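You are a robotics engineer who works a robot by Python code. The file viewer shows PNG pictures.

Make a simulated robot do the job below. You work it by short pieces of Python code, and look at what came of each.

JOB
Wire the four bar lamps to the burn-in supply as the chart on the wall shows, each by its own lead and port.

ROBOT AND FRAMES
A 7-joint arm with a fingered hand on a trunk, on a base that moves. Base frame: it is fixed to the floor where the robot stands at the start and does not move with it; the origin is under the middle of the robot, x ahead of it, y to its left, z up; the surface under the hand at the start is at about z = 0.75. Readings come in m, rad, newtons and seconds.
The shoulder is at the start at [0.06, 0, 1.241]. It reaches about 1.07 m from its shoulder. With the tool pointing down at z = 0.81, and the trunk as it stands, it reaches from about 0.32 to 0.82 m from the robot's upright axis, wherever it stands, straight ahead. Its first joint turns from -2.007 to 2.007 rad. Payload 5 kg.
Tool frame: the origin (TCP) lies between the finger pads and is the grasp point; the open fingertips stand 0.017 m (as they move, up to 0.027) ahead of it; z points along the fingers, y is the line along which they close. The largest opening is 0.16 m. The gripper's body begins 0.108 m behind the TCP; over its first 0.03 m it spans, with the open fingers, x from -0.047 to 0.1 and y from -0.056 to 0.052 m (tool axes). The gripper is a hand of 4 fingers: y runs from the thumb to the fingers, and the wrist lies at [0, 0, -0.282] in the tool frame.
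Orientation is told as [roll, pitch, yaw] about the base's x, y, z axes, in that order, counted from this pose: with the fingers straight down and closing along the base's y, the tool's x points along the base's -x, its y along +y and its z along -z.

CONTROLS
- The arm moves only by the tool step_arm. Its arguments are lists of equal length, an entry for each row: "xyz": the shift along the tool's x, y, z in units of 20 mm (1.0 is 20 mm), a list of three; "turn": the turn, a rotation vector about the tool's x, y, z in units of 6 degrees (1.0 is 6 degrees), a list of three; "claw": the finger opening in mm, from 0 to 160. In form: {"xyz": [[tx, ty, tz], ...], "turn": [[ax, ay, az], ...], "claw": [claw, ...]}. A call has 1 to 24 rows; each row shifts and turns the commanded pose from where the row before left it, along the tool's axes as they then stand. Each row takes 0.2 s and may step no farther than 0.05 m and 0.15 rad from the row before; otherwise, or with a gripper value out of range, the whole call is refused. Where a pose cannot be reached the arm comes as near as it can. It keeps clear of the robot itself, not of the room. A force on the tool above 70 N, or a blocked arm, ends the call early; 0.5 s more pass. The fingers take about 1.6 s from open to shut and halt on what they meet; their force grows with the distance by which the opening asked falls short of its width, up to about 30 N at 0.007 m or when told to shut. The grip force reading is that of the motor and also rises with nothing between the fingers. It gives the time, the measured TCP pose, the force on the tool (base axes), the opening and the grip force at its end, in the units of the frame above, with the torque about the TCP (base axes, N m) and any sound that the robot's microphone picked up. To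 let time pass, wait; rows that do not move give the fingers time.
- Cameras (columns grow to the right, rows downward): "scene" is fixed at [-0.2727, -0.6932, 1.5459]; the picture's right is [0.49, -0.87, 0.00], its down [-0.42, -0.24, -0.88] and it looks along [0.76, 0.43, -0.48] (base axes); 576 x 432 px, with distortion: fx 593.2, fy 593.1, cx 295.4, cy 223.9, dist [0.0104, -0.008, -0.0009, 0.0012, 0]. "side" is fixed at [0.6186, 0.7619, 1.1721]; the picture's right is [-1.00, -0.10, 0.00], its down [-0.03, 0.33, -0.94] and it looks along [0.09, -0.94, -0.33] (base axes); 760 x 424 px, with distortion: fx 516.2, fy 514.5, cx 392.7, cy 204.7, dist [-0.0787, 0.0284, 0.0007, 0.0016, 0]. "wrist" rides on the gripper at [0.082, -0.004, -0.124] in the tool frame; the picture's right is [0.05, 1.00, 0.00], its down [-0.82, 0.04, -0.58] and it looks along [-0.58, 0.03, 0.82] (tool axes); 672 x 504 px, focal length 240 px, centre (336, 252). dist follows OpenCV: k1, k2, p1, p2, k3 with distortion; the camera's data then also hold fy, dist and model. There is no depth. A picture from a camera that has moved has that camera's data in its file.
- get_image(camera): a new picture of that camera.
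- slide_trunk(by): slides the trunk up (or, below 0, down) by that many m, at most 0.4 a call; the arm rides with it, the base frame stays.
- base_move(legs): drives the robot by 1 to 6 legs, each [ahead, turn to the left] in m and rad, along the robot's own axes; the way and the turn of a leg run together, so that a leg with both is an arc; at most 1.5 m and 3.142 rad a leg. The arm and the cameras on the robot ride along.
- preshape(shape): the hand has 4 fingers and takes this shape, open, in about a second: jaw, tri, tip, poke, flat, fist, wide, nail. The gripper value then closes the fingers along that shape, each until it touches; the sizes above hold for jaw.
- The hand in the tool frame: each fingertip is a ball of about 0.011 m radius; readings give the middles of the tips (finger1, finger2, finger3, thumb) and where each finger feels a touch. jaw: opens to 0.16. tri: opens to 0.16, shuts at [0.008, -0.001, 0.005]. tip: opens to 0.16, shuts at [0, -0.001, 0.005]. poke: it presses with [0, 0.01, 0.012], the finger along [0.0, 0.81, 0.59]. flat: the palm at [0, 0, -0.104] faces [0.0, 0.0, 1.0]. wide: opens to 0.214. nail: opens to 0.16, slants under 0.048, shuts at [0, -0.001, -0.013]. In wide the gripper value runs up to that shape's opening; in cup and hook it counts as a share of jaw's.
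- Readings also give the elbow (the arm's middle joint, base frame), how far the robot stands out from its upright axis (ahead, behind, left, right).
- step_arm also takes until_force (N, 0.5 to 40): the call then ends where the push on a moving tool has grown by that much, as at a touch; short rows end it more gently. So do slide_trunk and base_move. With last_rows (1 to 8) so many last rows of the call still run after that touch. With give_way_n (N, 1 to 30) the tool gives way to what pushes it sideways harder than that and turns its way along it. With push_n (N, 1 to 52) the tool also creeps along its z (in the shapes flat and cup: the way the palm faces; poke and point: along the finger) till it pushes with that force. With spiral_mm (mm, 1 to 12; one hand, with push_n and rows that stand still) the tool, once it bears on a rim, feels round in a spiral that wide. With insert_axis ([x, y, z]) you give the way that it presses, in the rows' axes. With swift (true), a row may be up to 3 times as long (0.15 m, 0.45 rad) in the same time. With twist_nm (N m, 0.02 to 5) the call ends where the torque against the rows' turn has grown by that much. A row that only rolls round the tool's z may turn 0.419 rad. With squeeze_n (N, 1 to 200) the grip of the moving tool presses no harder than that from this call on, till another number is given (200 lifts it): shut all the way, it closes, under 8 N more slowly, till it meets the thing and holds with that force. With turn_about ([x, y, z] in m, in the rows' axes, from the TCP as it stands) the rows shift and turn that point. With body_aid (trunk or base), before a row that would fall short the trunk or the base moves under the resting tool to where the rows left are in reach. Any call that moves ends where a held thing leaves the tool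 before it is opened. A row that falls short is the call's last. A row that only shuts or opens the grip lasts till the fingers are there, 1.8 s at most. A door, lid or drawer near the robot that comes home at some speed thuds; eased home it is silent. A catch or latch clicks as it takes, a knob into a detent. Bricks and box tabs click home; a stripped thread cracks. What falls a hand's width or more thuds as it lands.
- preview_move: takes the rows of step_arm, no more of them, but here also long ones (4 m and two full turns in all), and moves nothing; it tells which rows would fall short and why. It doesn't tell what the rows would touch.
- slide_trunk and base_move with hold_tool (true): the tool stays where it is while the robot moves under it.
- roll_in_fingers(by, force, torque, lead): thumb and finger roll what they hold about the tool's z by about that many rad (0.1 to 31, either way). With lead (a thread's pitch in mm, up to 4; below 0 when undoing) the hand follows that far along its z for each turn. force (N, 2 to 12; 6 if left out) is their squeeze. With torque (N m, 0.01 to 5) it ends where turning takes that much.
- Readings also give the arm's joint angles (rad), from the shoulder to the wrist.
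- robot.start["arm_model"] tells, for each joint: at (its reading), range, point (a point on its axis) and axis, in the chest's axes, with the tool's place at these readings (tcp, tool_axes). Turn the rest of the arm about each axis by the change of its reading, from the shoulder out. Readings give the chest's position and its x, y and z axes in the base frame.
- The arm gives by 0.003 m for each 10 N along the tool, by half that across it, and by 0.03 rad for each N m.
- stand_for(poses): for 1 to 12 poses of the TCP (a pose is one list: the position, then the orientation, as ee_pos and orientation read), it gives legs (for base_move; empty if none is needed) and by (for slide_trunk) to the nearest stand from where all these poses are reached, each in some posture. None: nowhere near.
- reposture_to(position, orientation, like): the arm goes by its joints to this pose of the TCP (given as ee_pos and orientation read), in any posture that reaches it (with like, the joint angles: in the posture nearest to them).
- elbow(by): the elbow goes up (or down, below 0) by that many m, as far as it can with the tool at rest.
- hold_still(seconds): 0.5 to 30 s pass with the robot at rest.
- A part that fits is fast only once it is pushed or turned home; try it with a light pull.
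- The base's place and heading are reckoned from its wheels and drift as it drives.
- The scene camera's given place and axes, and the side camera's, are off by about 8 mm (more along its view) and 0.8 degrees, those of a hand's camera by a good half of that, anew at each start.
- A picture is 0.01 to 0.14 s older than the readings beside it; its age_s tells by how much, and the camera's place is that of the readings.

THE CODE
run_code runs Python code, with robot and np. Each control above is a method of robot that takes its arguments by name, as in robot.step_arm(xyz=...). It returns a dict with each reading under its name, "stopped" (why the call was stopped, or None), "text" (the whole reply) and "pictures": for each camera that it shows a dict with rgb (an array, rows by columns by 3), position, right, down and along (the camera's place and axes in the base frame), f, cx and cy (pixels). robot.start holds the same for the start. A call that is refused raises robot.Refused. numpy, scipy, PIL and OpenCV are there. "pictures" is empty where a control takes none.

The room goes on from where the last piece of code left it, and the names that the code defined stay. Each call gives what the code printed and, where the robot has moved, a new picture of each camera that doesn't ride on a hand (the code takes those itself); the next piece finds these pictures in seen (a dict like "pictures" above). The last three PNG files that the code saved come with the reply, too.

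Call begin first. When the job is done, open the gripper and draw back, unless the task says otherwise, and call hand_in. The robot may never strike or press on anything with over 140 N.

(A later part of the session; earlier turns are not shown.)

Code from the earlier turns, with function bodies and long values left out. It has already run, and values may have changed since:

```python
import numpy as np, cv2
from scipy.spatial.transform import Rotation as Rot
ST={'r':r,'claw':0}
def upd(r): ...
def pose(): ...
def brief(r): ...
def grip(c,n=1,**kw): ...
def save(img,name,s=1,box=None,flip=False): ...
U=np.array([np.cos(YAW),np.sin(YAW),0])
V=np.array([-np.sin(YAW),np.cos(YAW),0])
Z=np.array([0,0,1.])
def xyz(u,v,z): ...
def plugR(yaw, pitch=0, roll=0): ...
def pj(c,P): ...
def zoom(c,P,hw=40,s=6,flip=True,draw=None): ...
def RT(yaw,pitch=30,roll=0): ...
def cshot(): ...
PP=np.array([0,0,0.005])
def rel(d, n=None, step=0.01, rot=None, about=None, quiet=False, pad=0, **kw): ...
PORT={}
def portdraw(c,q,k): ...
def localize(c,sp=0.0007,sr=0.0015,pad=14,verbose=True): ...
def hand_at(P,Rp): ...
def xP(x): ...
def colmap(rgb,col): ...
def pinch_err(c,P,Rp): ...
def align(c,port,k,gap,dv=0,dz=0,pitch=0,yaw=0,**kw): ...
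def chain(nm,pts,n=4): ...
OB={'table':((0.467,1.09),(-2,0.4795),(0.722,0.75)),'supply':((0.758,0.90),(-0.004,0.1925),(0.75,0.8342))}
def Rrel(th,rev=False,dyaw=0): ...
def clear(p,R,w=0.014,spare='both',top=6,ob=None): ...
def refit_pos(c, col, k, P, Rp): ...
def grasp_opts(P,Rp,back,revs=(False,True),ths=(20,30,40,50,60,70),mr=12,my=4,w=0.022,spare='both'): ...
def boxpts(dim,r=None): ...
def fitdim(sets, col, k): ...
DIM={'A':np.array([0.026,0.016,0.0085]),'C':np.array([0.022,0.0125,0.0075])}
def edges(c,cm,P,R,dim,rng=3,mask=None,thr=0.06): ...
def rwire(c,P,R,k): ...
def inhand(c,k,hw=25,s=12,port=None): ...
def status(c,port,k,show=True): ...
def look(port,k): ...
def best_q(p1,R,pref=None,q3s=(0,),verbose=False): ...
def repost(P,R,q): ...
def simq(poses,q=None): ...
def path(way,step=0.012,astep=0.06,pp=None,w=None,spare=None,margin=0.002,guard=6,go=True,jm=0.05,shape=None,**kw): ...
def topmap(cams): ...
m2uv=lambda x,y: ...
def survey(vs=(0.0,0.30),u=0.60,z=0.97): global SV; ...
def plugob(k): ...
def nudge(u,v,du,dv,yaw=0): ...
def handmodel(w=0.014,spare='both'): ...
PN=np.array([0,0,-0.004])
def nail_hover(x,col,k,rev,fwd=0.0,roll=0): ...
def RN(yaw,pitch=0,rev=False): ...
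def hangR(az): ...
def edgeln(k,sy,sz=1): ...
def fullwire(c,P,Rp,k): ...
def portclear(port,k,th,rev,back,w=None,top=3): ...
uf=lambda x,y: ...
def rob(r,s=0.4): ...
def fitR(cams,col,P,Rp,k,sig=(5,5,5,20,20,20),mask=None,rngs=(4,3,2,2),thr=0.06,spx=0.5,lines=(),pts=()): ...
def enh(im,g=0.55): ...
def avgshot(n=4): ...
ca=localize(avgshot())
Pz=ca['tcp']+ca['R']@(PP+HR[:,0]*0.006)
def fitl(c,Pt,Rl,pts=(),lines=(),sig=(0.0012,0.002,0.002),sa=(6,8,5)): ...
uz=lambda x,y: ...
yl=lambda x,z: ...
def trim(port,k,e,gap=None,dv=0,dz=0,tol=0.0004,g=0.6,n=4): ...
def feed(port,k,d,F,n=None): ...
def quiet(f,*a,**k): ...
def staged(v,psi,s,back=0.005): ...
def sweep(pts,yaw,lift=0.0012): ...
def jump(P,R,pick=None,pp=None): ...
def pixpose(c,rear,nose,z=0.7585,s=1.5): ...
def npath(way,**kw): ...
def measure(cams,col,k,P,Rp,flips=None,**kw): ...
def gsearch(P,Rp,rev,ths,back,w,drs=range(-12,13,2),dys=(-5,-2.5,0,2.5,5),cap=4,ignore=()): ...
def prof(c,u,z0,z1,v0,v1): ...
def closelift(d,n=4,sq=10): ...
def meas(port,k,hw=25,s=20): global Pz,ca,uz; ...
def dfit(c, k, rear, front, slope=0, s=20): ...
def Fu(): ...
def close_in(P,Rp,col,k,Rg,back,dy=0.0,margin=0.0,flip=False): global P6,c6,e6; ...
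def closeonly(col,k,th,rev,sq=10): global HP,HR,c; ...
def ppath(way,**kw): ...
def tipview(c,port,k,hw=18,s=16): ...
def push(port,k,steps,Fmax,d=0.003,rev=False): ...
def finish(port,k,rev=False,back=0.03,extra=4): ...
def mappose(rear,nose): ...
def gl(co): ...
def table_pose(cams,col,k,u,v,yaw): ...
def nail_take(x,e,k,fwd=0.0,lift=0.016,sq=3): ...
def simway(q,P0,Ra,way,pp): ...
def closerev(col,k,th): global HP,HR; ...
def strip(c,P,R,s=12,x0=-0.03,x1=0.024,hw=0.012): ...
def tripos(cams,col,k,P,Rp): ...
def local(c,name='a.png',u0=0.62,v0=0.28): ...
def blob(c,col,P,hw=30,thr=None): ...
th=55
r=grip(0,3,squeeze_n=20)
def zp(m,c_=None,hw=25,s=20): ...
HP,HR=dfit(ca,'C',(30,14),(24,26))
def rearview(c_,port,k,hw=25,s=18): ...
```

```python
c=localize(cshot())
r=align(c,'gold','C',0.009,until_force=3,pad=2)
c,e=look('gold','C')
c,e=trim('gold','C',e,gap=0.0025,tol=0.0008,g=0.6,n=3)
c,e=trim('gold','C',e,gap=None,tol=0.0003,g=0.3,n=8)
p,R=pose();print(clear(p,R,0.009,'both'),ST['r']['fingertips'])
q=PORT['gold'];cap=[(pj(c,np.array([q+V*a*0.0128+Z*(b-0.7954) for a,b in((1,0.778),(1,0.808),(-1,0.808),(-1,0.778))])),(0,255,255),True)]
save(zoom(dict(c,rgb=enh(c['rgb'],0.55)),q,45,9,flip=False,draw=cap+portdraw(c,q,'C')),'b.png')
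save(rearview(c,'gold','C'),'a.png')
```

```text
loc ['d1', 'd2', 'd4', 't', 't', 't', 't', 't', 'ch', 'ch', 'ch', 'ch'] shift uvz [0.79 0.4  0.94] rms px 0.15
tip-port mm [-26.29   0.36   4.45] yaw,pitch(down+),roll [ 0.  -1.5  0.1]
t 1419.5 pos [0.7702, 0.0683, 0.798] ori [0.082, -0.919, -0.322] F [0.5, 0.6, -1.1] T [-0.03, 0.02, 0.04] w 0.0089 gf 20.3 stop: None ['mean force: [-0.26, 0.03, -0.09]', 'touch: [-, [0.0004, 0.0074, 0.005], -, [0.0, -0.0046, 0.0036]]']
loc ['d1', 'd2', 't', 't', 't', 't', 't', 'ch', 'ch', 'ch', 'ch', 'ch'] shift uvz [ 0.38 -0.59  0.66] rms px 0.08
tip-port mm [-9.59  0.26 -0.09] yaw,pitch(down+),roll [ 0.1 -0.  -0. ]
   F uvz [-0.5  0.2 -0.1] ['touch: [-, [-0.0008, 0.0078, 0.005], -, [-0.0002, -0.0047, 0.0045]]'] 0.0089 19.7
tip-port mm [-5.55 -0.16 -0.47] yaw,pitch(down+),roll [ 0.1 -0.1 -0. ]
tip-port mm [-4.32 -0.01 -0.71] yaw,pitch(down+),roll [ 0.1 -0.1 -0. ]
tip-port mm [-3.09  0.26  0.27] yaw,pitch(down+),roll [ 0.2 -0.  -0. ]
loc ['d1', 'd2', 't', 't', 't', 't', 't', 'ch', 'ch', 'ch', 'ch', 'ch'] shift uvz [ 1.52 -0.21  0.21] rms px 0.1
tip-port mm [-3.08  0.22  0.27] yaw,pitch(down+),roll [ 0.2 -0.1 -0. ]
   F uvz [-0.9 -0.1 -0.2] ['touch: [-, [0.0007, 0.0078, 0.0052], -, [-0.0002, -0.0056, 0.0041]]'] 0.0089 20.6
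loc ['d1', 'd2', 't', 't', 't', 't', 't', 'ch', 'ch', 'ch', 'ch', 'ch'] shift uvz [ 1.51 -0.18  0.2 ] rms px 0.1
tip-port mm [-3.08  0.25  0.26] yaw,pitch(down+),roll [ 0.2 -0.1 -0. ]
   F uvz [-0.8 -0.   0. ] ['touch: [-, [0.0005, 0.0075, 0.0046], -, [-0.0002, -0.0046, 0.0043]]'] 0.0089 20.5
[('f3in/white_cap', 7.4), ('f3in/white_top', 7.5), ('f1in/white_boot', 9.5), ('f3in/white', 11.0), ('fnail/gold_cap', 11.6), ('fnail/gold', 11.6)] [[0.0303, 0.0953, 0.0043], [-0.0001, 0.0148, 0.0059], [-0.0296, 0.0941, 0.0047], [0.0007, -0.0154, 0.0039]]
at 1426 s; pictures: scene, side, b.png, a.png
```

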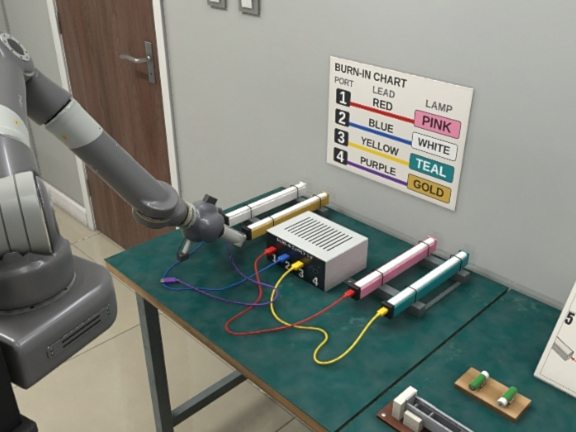

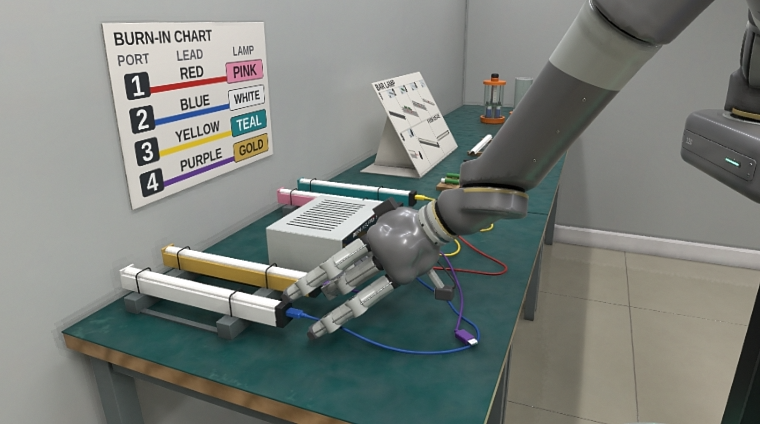

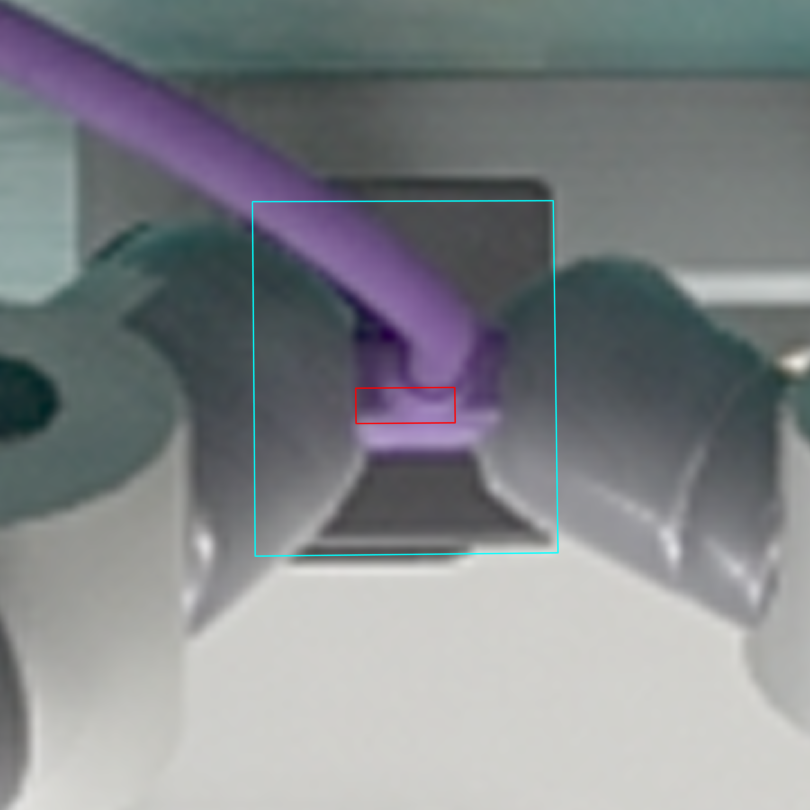

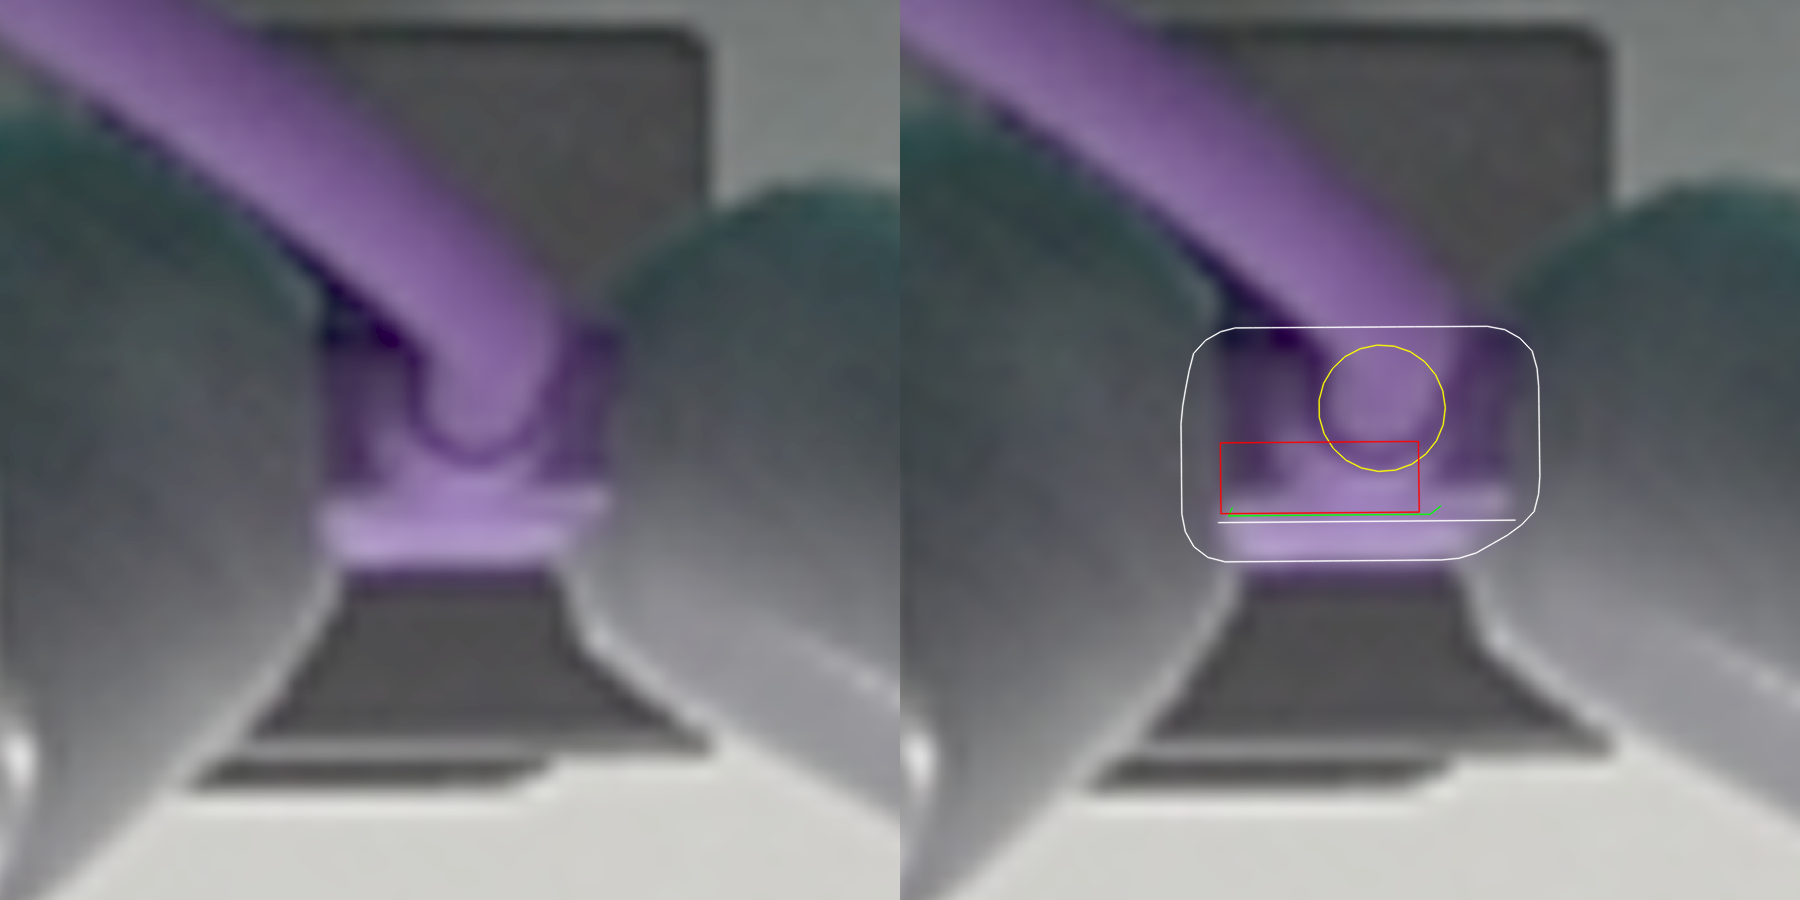

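```python
c,e,snap=push('gold','C',4,4.5,d=0.0018,rev=False)
save(rearview(c,'gold','C'),'a.png')
```

```text
tip-port mm [-1.47  0.09 -0.8 ] yaw,pitch(down+),roll [ 0.1 -0.1 -0. ]
   F [-0.9 -0.2  1.4] [] ['touch: [-, [-0.0002, 0.0074, 0.0051], -, [0.0001, -0.0052, 0.004]]'] 0.0089
tip-port mm [ 0.1  -0.03 -0.47] yaw,pitch(down+),roll [ 0.2 -0.  -0. ]
   F [-2.8  0.  -0. ] [] ['touch: [-, [0.0006, 0.0083, 0.0053], -, [-0.0003, -0.0053, 0.0036]]'] 0.009
tip-port mm [ 0.69  0.38 -0.58] yaw,pitch(down+),roll [ 0.1 -0.  -0.1]
   F [-3.5 -0.4  0.9] [] ['touch: [-, [-0.0003, 0.0082, 0.0044], -, [0.0009, -0.0043, 0.0037]]'] 0.009
tip-port mm [ 1.63  0.45 -0.47] yaw,pitch(down+),roll [ 0.2  0.  -0. ]
   F [-6.9  0.2  0.6] [] ['touch: [-, [-0.0001, 0.0079, 0.0046], -, [-0.0002, -0.0055, 0.0037]]'] 0.0094
at 1432 s; pictures: scene, side, a.png
```

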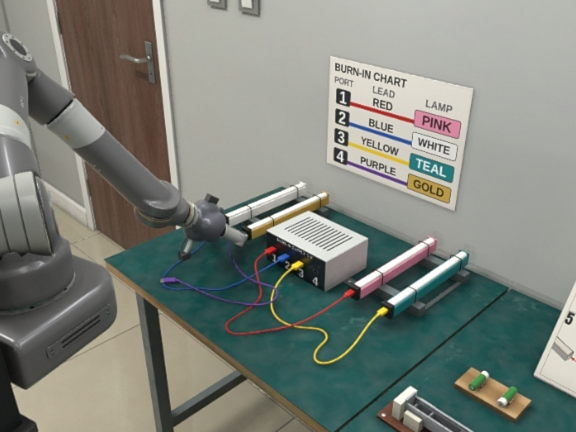

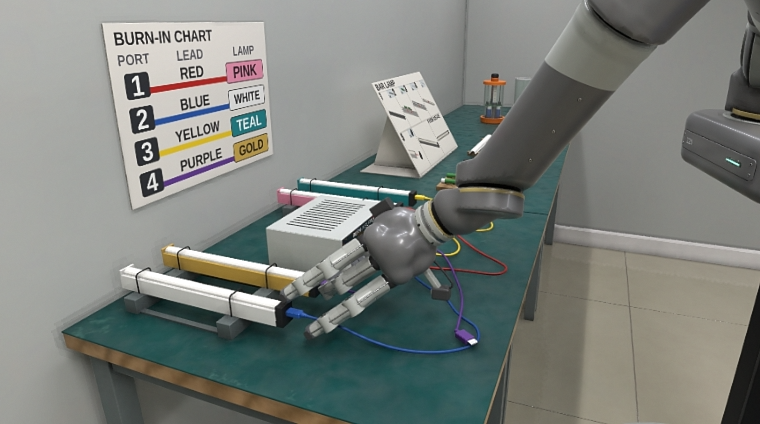

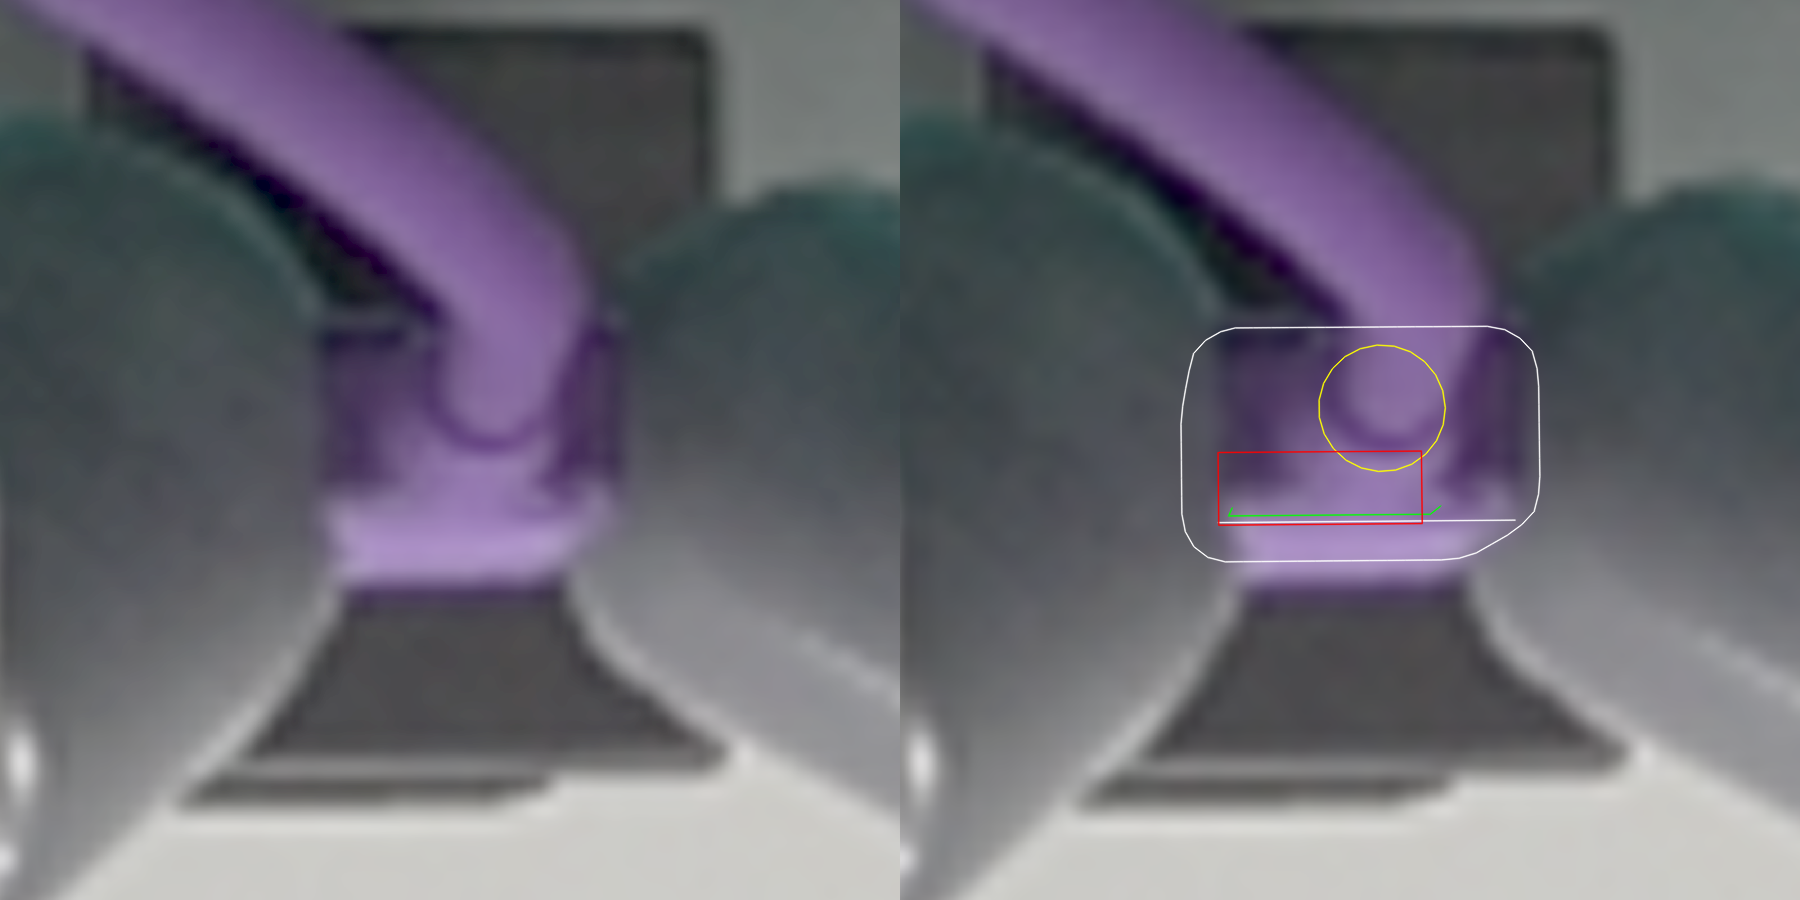

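```python
r=rel(Z*0.0008-V*0.0005,n=2,pad=2,quiet=True);print([l for l in r['text'].split('\n') if l.startswith('heard')])
c,e=look('gold','C');im0=rearview(c,'gold','C',22,14)
c,e,snap=push('gold','C',2,10,d=0.0018,rev=False)
save(np.vstack([im0,rearview(c,'gold','C',22,14)]),'a.png')
```

```text
[]
loc ['d1', 'd2', 't', 't', 't', 't', 'ch', 'ch', 'ch', 'ch', 'ch'] shift uvz [ 1.24 -0.26  0.67] rms px 0.07
tip-port mm [ 1.58  0.25 -0.48] yaw,pitch(down+),roll [ 0.2 -0.  -0. ]
   F uvz [-5.9  0.7  0.2] ['touch: [-, [0.0004, 0.0078, 0.0046], -, [-0.0005, -0.0049, 0.0038]]'] 0.0094 19.5
tip-port mm [ 2.64  0.35 -0.67] yaw,pitch(down+),roll [ 0.2  0.  -0.1]
   F [-8.   0.1  0.2] [] ['touch: [-, [-0.0001, 0.0076, 0.0046], -, [0.0003, -0.0056, 0.004]]'] 0.0094
tip-port mm [ 3.25  0.32 -0.65] yaw,pitch(down+),roll [ 0.2  0.1 -0.1]
   F [-10.    0.3   0.7] [] ['touch: [-, [0.0002, 0.008, 0.0052], -, [-0.0006, -0.0054, 0.0036]]'] 0.0094
at 1436 s; pictures: scene, side, a.png
```

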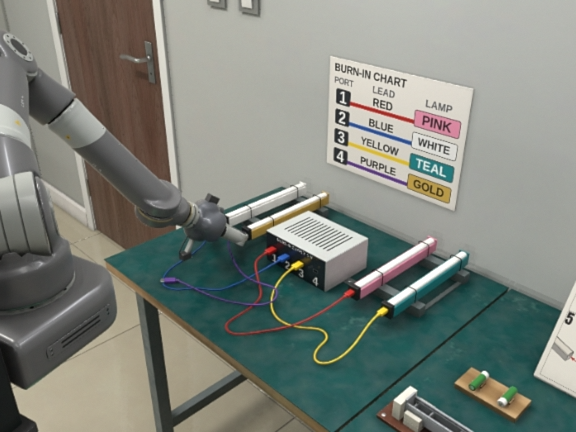

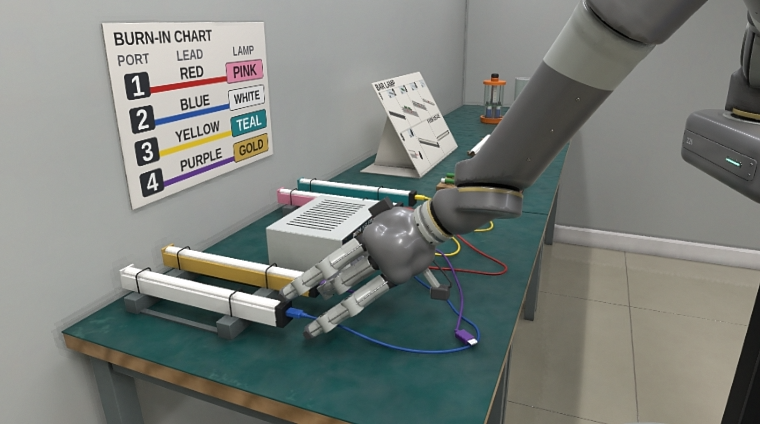

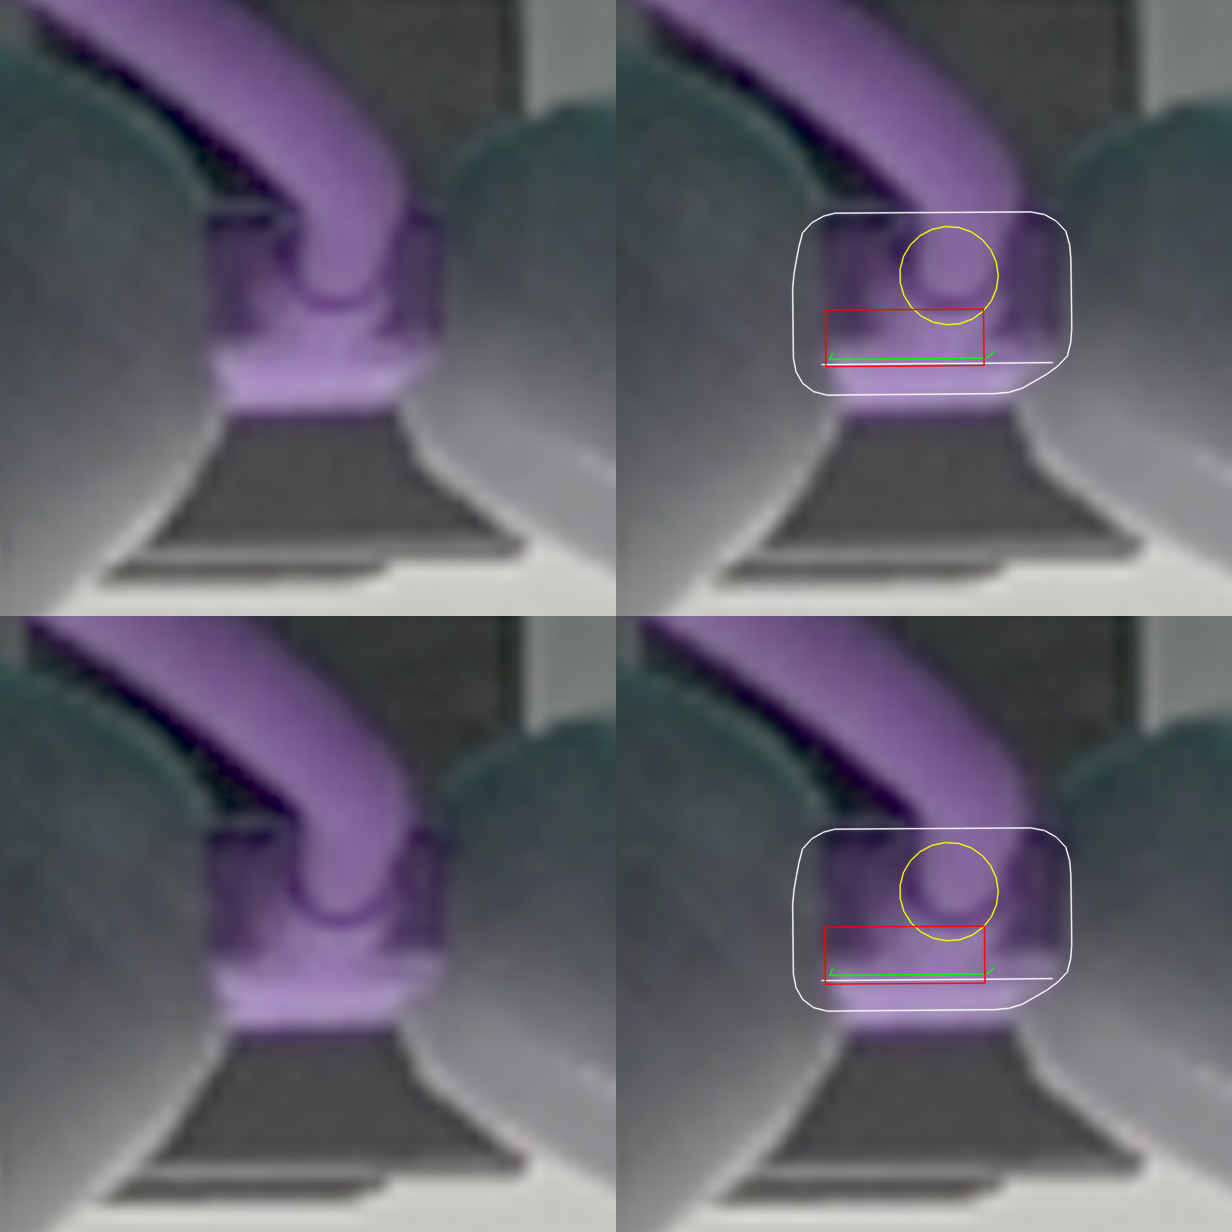

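```python
r=rel(Z*0.0008-V*0.0002,n=2,pad=2,quiet=True);hs=[l for l in r['text'].split('\n') if l.startswith('heard')];print(hs)
c,e=look('gold','C');im0=rearview(c,'gold','C',22,14)
if not hs: c,e,snap=push('gold','C',2,12.5,d=0.0015,rev=False)
save(np.vstack([im0,rearview(c,'gold','C',22,14)]),'a.png')
```

```text
[]
loc ['d1', 'd2', 't', 't', 't', 't', 'ch', 'ch', 'ch', 'ch', 'ch', 'ch'] shift uvz [-0.19 -0.78 -0.21] rms px 0.08
tip-port mm [ 3.73  0.1  -0.69] yaw,pitch(down+),roll [ 0.3  0.1 -0.1]
   F uvz [-10.    1.5   0.6] ['touch: [-, [-0.0002, 0.0084, 0.0046], -, [0.0006, -0.0049, 0.004]]'] 0.0096 19.6
tip-port mm [6.1  0.13 0.19] yaw,pitch(down+),roll [ 0.3  0.1 -0. ]
   F [-9.3  0.5  0.3] ['heard: snap'] ['touch: [-, [0.0001, 0.0074, 0.0056], -, [0.0004, -0.0053, 0.0044]]'] 0.0096
at 1439 s; pictures: scene, side, a.png
```

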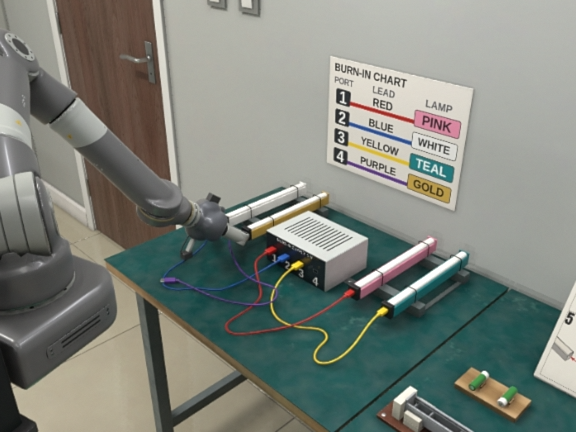

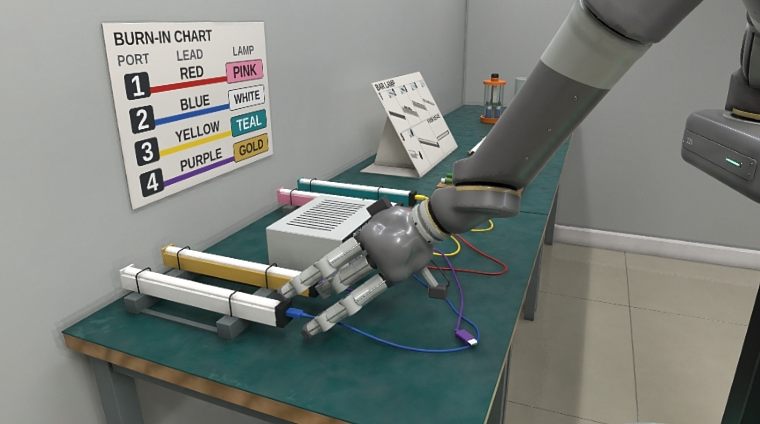

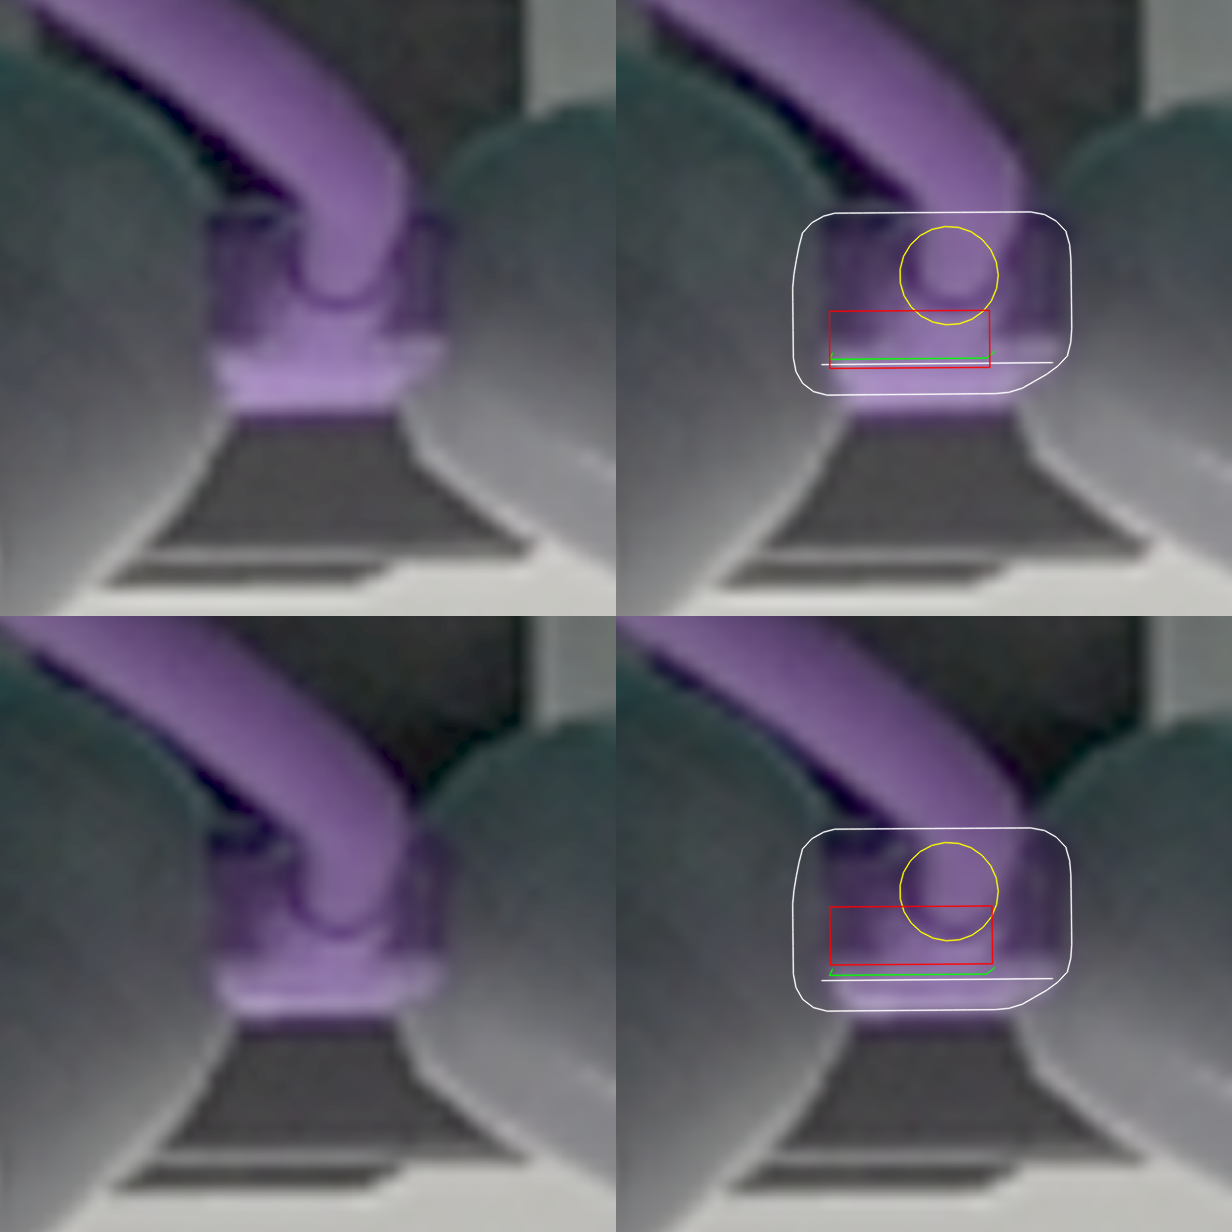

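```python
port,k='gold','C'
c,e,r=feed(port,k,0.0015,6)
c,e,r=feed(port,k,0.0015,6)
for i in range(8):
    F=Fu()
    if F<-1.8: break
    c,e,r=feed(port,k,-float(np.clip((F+2.5)*0.0005,0.001,0.005)),30)
c,e,r=feed(port,k,0.0015,30)
r=grip(18,4,squeeze_n=200);brief(r);print(r['fingertips'])
OB.update(plugob(port))
c=cshot();save(c['rgb'],'w.png',2.5,box=(200,120,620,380))
```

```text
tip-port mm [6.75 0.14 0.04] yaw,pitch(down+),roll [ 0.3  0.1 -0.1]
   F [-9.3  0.2  0.4] [] ['touch: [-, [-0.0001, 0.0087, 0.0046], -, [0.0005, -0.0052, 0.0039]]'] 0.0096
tip-port mm [7.18 0.12 0.3 ] yaw,pitch(down+),roll [ 0.3  0.2 -0.2]
   F [-12.9  -0.2   0.2] [] ['touch: [-, [-0.0003, 0.0073, 0.0049], -, [-0.0002, -0.005, 0.004]]'] 0.0097
tip-port mm [ 6.71 -0.23  0.43] yaw,pitch(down+),roll [ 0.2 -0.   0. ]
   F [-3.2  1.5 -0. ] [] ['touch: [-, [0.0, 0.0085, 0.0056], -, [-0.0001, -0.0051, 0.0031]]'] 0.0096
tip-port mm [ 6.3  -0.14  0.2 ] yaw,pitch(down+),roll [ 0.1 -0.1  0. ]
   F [1.2 1.5 0.4] [] ['touch: [-, [-0.0004, 0.0078, 0.0045], -, [-0.0003, -0.0056, 0.0042]]'] 0.0096
tip-port mm [ 6.09 -0.01  0.09] yaw,pitch(down+),roll [ 0.1 -0.1  0. ]
   F [3.8 0.8 0.4] [] ['touch: [-, [0.0002, 0.0077, 0.005], -, [0.0006, -0.0051, 0.0039]]'] 0.0091
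tip-port mm [ 6.16 -0.13  0.41] yaw,pitch(down+),roll [ 0.1 -0.1 -0. ]
   F [ 2.4  1.7 -1. ] [] ['touch: [-, [0.0009, 0.0081, 0.005], -, [0.0002, -0.0051, 0.0043]]'] 0.0091
t 1450.0 pos [0.7851, 0.0638, 0.8002] ori [0.082, -0.916, -0.324] F [0.5, 0.7, -0.9] T [0.0, -0.03, -0.02] w 0.0178 gf 0.0 stop: None ['mean force: [0.83, 0.21, -0.46]']
[[0.03, 0.1233, -0.0131], [0.0007, 0.0198, 0.0072], [-0.0308, 0.1168, -0.009], [-0.0008, -0.0223, 0.0042]]
at 1451 s; pictures: scene, side, w.png
```

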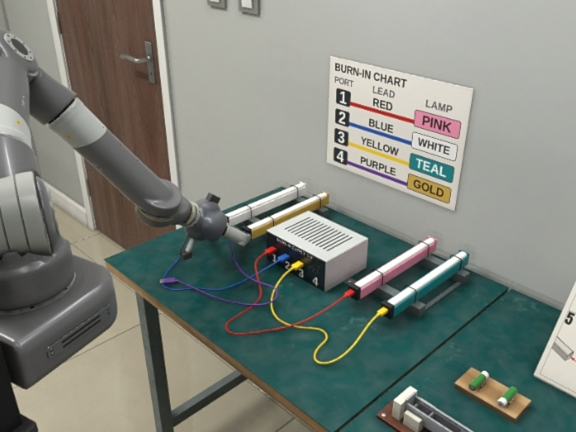

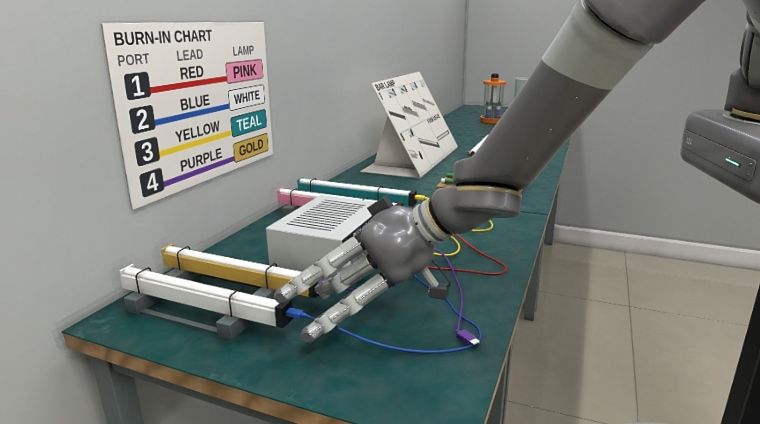

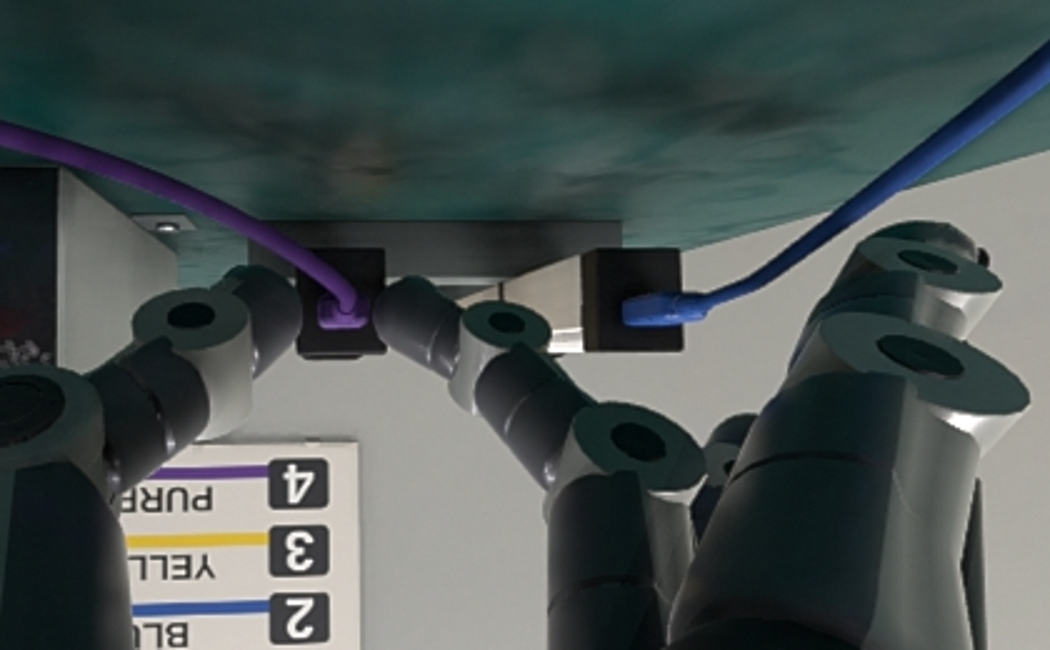

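```python
p,R=pose();r=rel(-R[:,2]*0.021+Z*0.012,n=5,until_force=3)
if not r['stopped']:
    p,R=pose();path([(p+R@PP+Z*0.06,R)],guard=4,step=0.02)
    grip(100,1)
    path([(xyz(0.70,0.32,0.90),RT(0,0))],guard=0,step=0.025,astep=0.12)
    c=localize(avgshot(2))
    save(np.hstack([zoom(c,PORT[p_]-U*0.011,40,7,draw=rwire(c,PORT[p_]-U*0.011,plugR(0),'C')) for p_ in ('white','gold')]),'b.png')
    path([(xyz(0.60,0.27,0.96),RT(0,-8))],guard=0,step=0.03,astep=0.12)
    r=upd(robot.slide_trunk(by=0.15,hold_tool=True));print(r['chest position'])
    grip(160,1)
    _=survey((0.27,0.0))
```

```text
t 1452.2 pos [0.7672, 0.0684, 0.8235] ori [0.081, -0.921, -0.323] F [-0.2, 0.5, 0.4] T [0.04, -0.02, -0.01] w 0.0178 gf 0.0 stop: None []
rows 3 least clearance ('fnail/gold_plug', 31.4, 1) joint margin (0.38, 4) q end [-1.   1.  -0.8  2.2  0.2 -0.5 -0.6]
t 1455.0 pos [0.7661, 0.0701, 0.8824] ori [0.081, -0.918, -0.324] F [0.0, -1.2, 0.3] T [0.01, 0.0, 0.0] w 0.0178 gf 0.0 stop: None []
   q [-1.03, 0.951, -0.82, 2.185, 0.243, -0.545, -0.559]
rows 8 least clearance ('tnail/supply', 48.5, 1) joint margin (0.42, 4) q end [-0.1  0.8  0.1  1.5 -0.3  1.  -1.3]
t 1458.2 pos [0.7619, 0.1179, 0.908] ori [0.005, 0.001, -0.272] F [0.0, 0.4, 0.3] T [-0.04, 0.02, -0.01] w 0.0976 gf 0.0 stop: None []
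   q [-0.168, 0.763, 0.031, 1.494, -0.3, 1.037, -1.374]
loc ['d1', 'd2', 'd3', 't', 't', 't', 't', 't', 'ch', 'ch', 'vent', 'vent'] shift uvz [-0.03 -0.26 -0.68] rms px 0.54
rows 5 least clearance ('', 99, 0) joint margin (0.79, 4) q end [-0.1  0.5  0.1  1.8 -0.3  1.1 -1.5]
t 1460.7 pos [0.6512, 0.0995, 0.9647] ori [-0.001, 0.141, -0.271] F [1.2, 0.2, 0.9] T [0.01, 0.01, -0.02] w 0.0976 gf 0.0 stop: None []
   q [-0.112, 0.517, 0.07, 1.772, -0.286, 1.15, -1.457]
[0.0892, 0.0014, 1.3052]
rows 1 least clearance ('', 99, 0) joint margin (0.77, 4) q end [-0.1  0.8  0.1  1.8 -0.2  0.8 -1.4]
t 1465.1 pos [0.6518, 0.0973, 0.9774] ori [-0.001, 0.141, -0.271] F [-0.3, 0.5, -0.5] T [0.0, 0.01, 0.0] w 0.16 gf 0.0 stop: None []
   q [-0.117, 0.756, 0.059, 1.789, -0.197, 0.845, -1.379]
rows 8 least clearance ('', 99, 0) joint margin (0.6, 4) q end [ 0.4  0.7  0.   2.  -0.2  0.7 -1.8]
t 1467.6 pos [0.5768, -0.1604, 0.9744] ori [0.002, 0.135, -0.274] F [-0.3, -0.3, -0.5] T [0.01, -0.02, -0.02] w 0.16 gf 0.0 stop: None []
   q [0.386, 0.677, 0.038, 1.972, -0.241, 0.728, -1.794]
at 1468 s; pictures: scene, side, b.png, map.png
```

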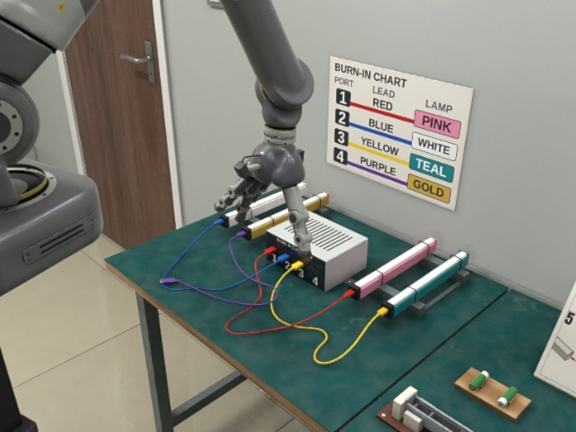

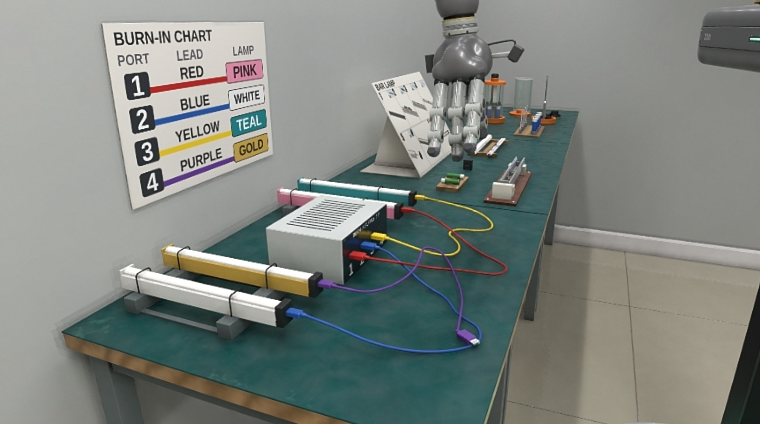

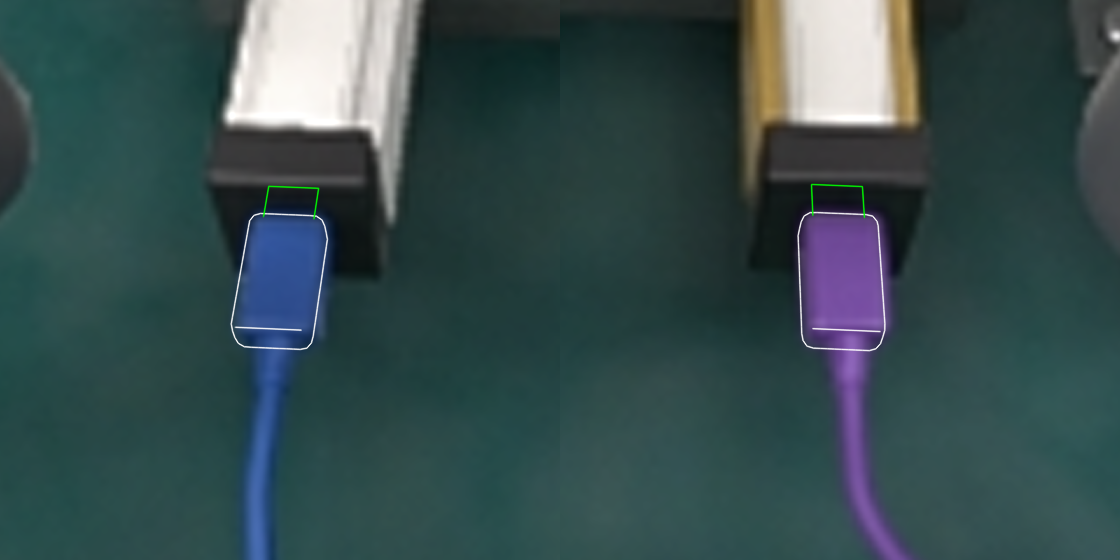

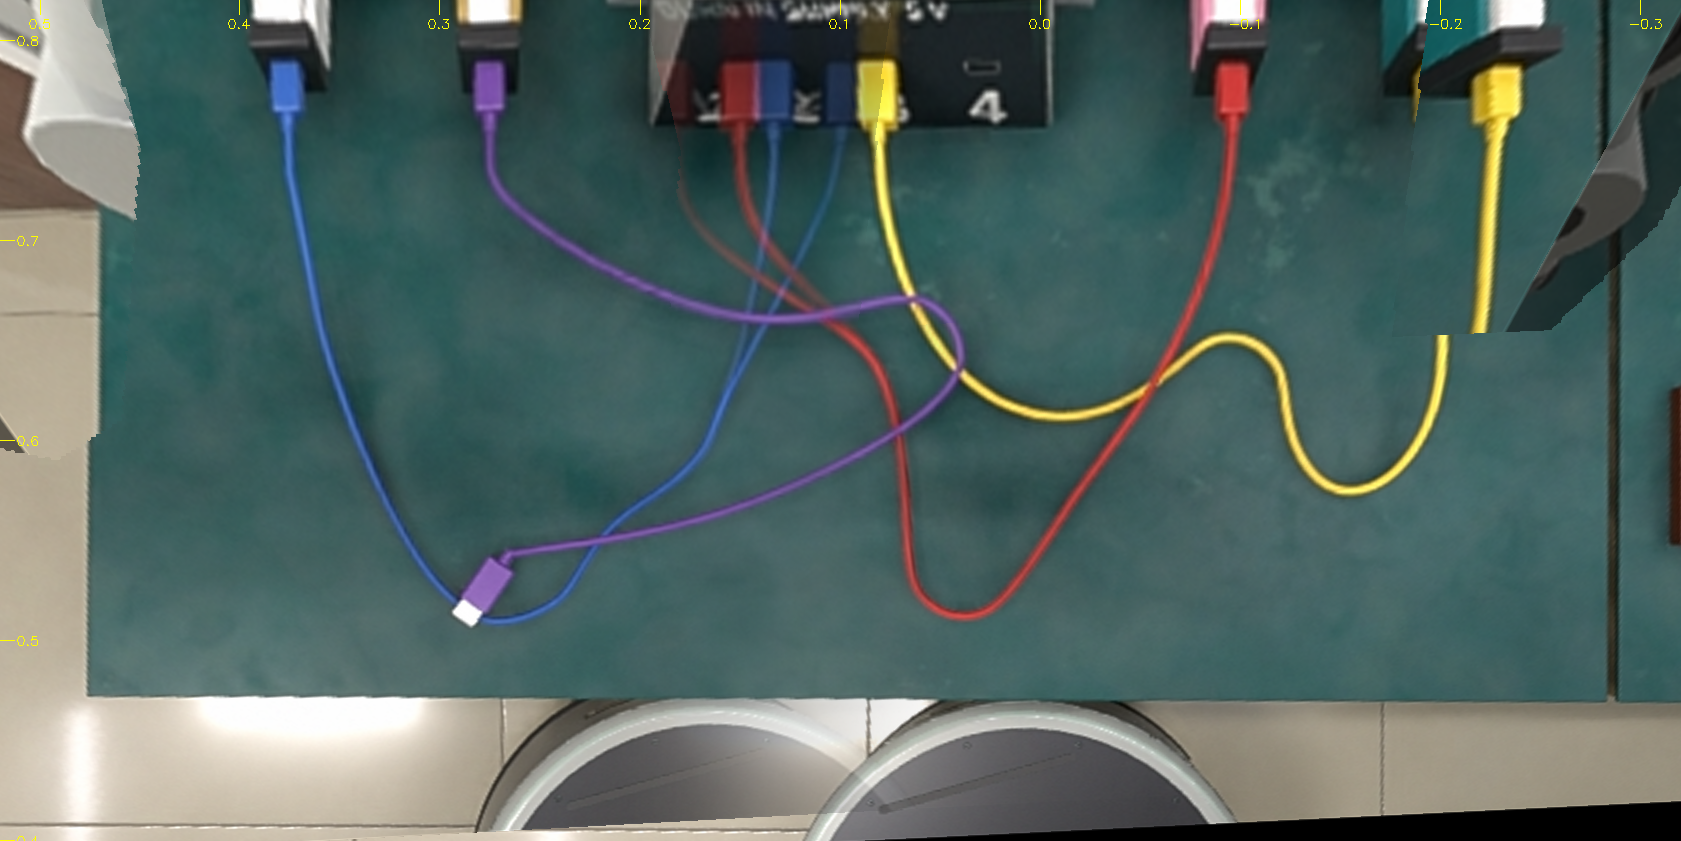

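```python
Ps=xyz(0.55,0.22,0.97);Rs=RT(145,0)
qs=best_q(Ps-Rs@PP,Rs,q3s=(-0.4,0,0.4))
wayA=[(xyz(0.52,0.26,0.76),RN(145)),(xyz(0.57,0.27,0.755),RN(120)),(xyz(0.52,0.16,0.785),RN(170)),(xyz(0.46,0.04,0.785),RN(205)),(xyz(0.40,-0.01,0.772),RN(203,-10)),(xyz(0.385,-0.02,0.73),RN(198,-25))]
for q in qs:
    if q[4]+q[6]>1: print(q.round(2));simway(q,Ps,Rs,wayA,PN)
```

```text
[-0.49  0.64 -0.4   2.13  0.41  0.54  1.99]
   [-0.32  1.15 -0.07  1.92  0.71  0.1   1.98] (0.44, 4)
   [-0.43  1.21 -0.24  1.77  0.85  0.32  2.25] (0.67, 4)
   [-0.03  1.07  0.    2.08  0.44 -0.01  1.61] (0.49, 4)
   [ 0.27  1.07 -0.01  2.28  0.02 -0.24  1.24] (0.29, 4)
   [ 0.54  1.19 -0.03  2.44 -0.04 -0.75  1.28] (0.13, 4)
   [ 0.81  1.47 -0.05  2.38 -0.09 -1.24  1.34] (0.13, 4)
[-0.14  0.6   0.    2.13 -0.12  0.47  2.48]
   [-0.26  1.15 -0.    1.92  0.01  0.08  2.66] (0.34, 7)
   [-0.26  1.19 -0.05  1.77  0.18  0.22  2.85] (0.15, 7)
   [-0.03  1.07 -0.    2.08 -0.28 -0.01  2.33] (0.2, 7)
   [ 0.05  1.09 -0.19  2.28 -0.59 -0.32  2.  ] (0.29, 4)
   [ 0.1   1.27 -0.33  2.44 -0.28 -0.94  1.93] (0.13, 4)
   [ 0.36  1.54 -0.26  2.38  0.   -1.48  1.88] (0.13, 4)
[ 0.21  0.64  0.4   2.13  2.73 -0.54  0.06]
   [-0.2   1.15  0.06  1.92  2.49 -0.1   0.23] (0.19, 5)
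   [-0.13  1.19  0.1   1.77  2.72 -0.23  0.45] (0.14, 5)
   [-0.05  1.07 -0.01  2.08  2.17  0.02 -0.12] (0.19, 5)
   [-0.24  1.18 -0.44  2.28  1.99  0.56 -0.87] (0.29, 4)
   [-0.2   1.41 -0.51  2.44  2.21  1.15 -1.43] (0.13, 4)
   [-0.07  1.69 -0.41  2.38  2.28  1.7  -1.79] (0.13, 4)
[ 0.21  0.64  0.4   2.13 -0.68  0.54  2.93]
   [-0.19  1.15  0.06  1.92 -0.73  0.1   3.35] (-0.34, 7)
   [-0.12  1.2   0.11  1.77 -0.57  0.24  3.49] (-0.49, 7)
   [-0.05  1.07 -0.01  2.08 -0.98 -0.02  3.04] (-0.45, 7)
   [-0.26  1.19 -0.46  2.28 -0.87 -0.58  2.59] (-0.02, 7)
   [-0.16  1.39 -0.49  2.44 -0.31 -1.12  2.29] (0.13, 4)
   [ 0.11  1.62 -0.35  2.38  0.09 -1.61  2.18] (0.13, 4)
at 1468 s; pictures: none, as the robot has not moved
```

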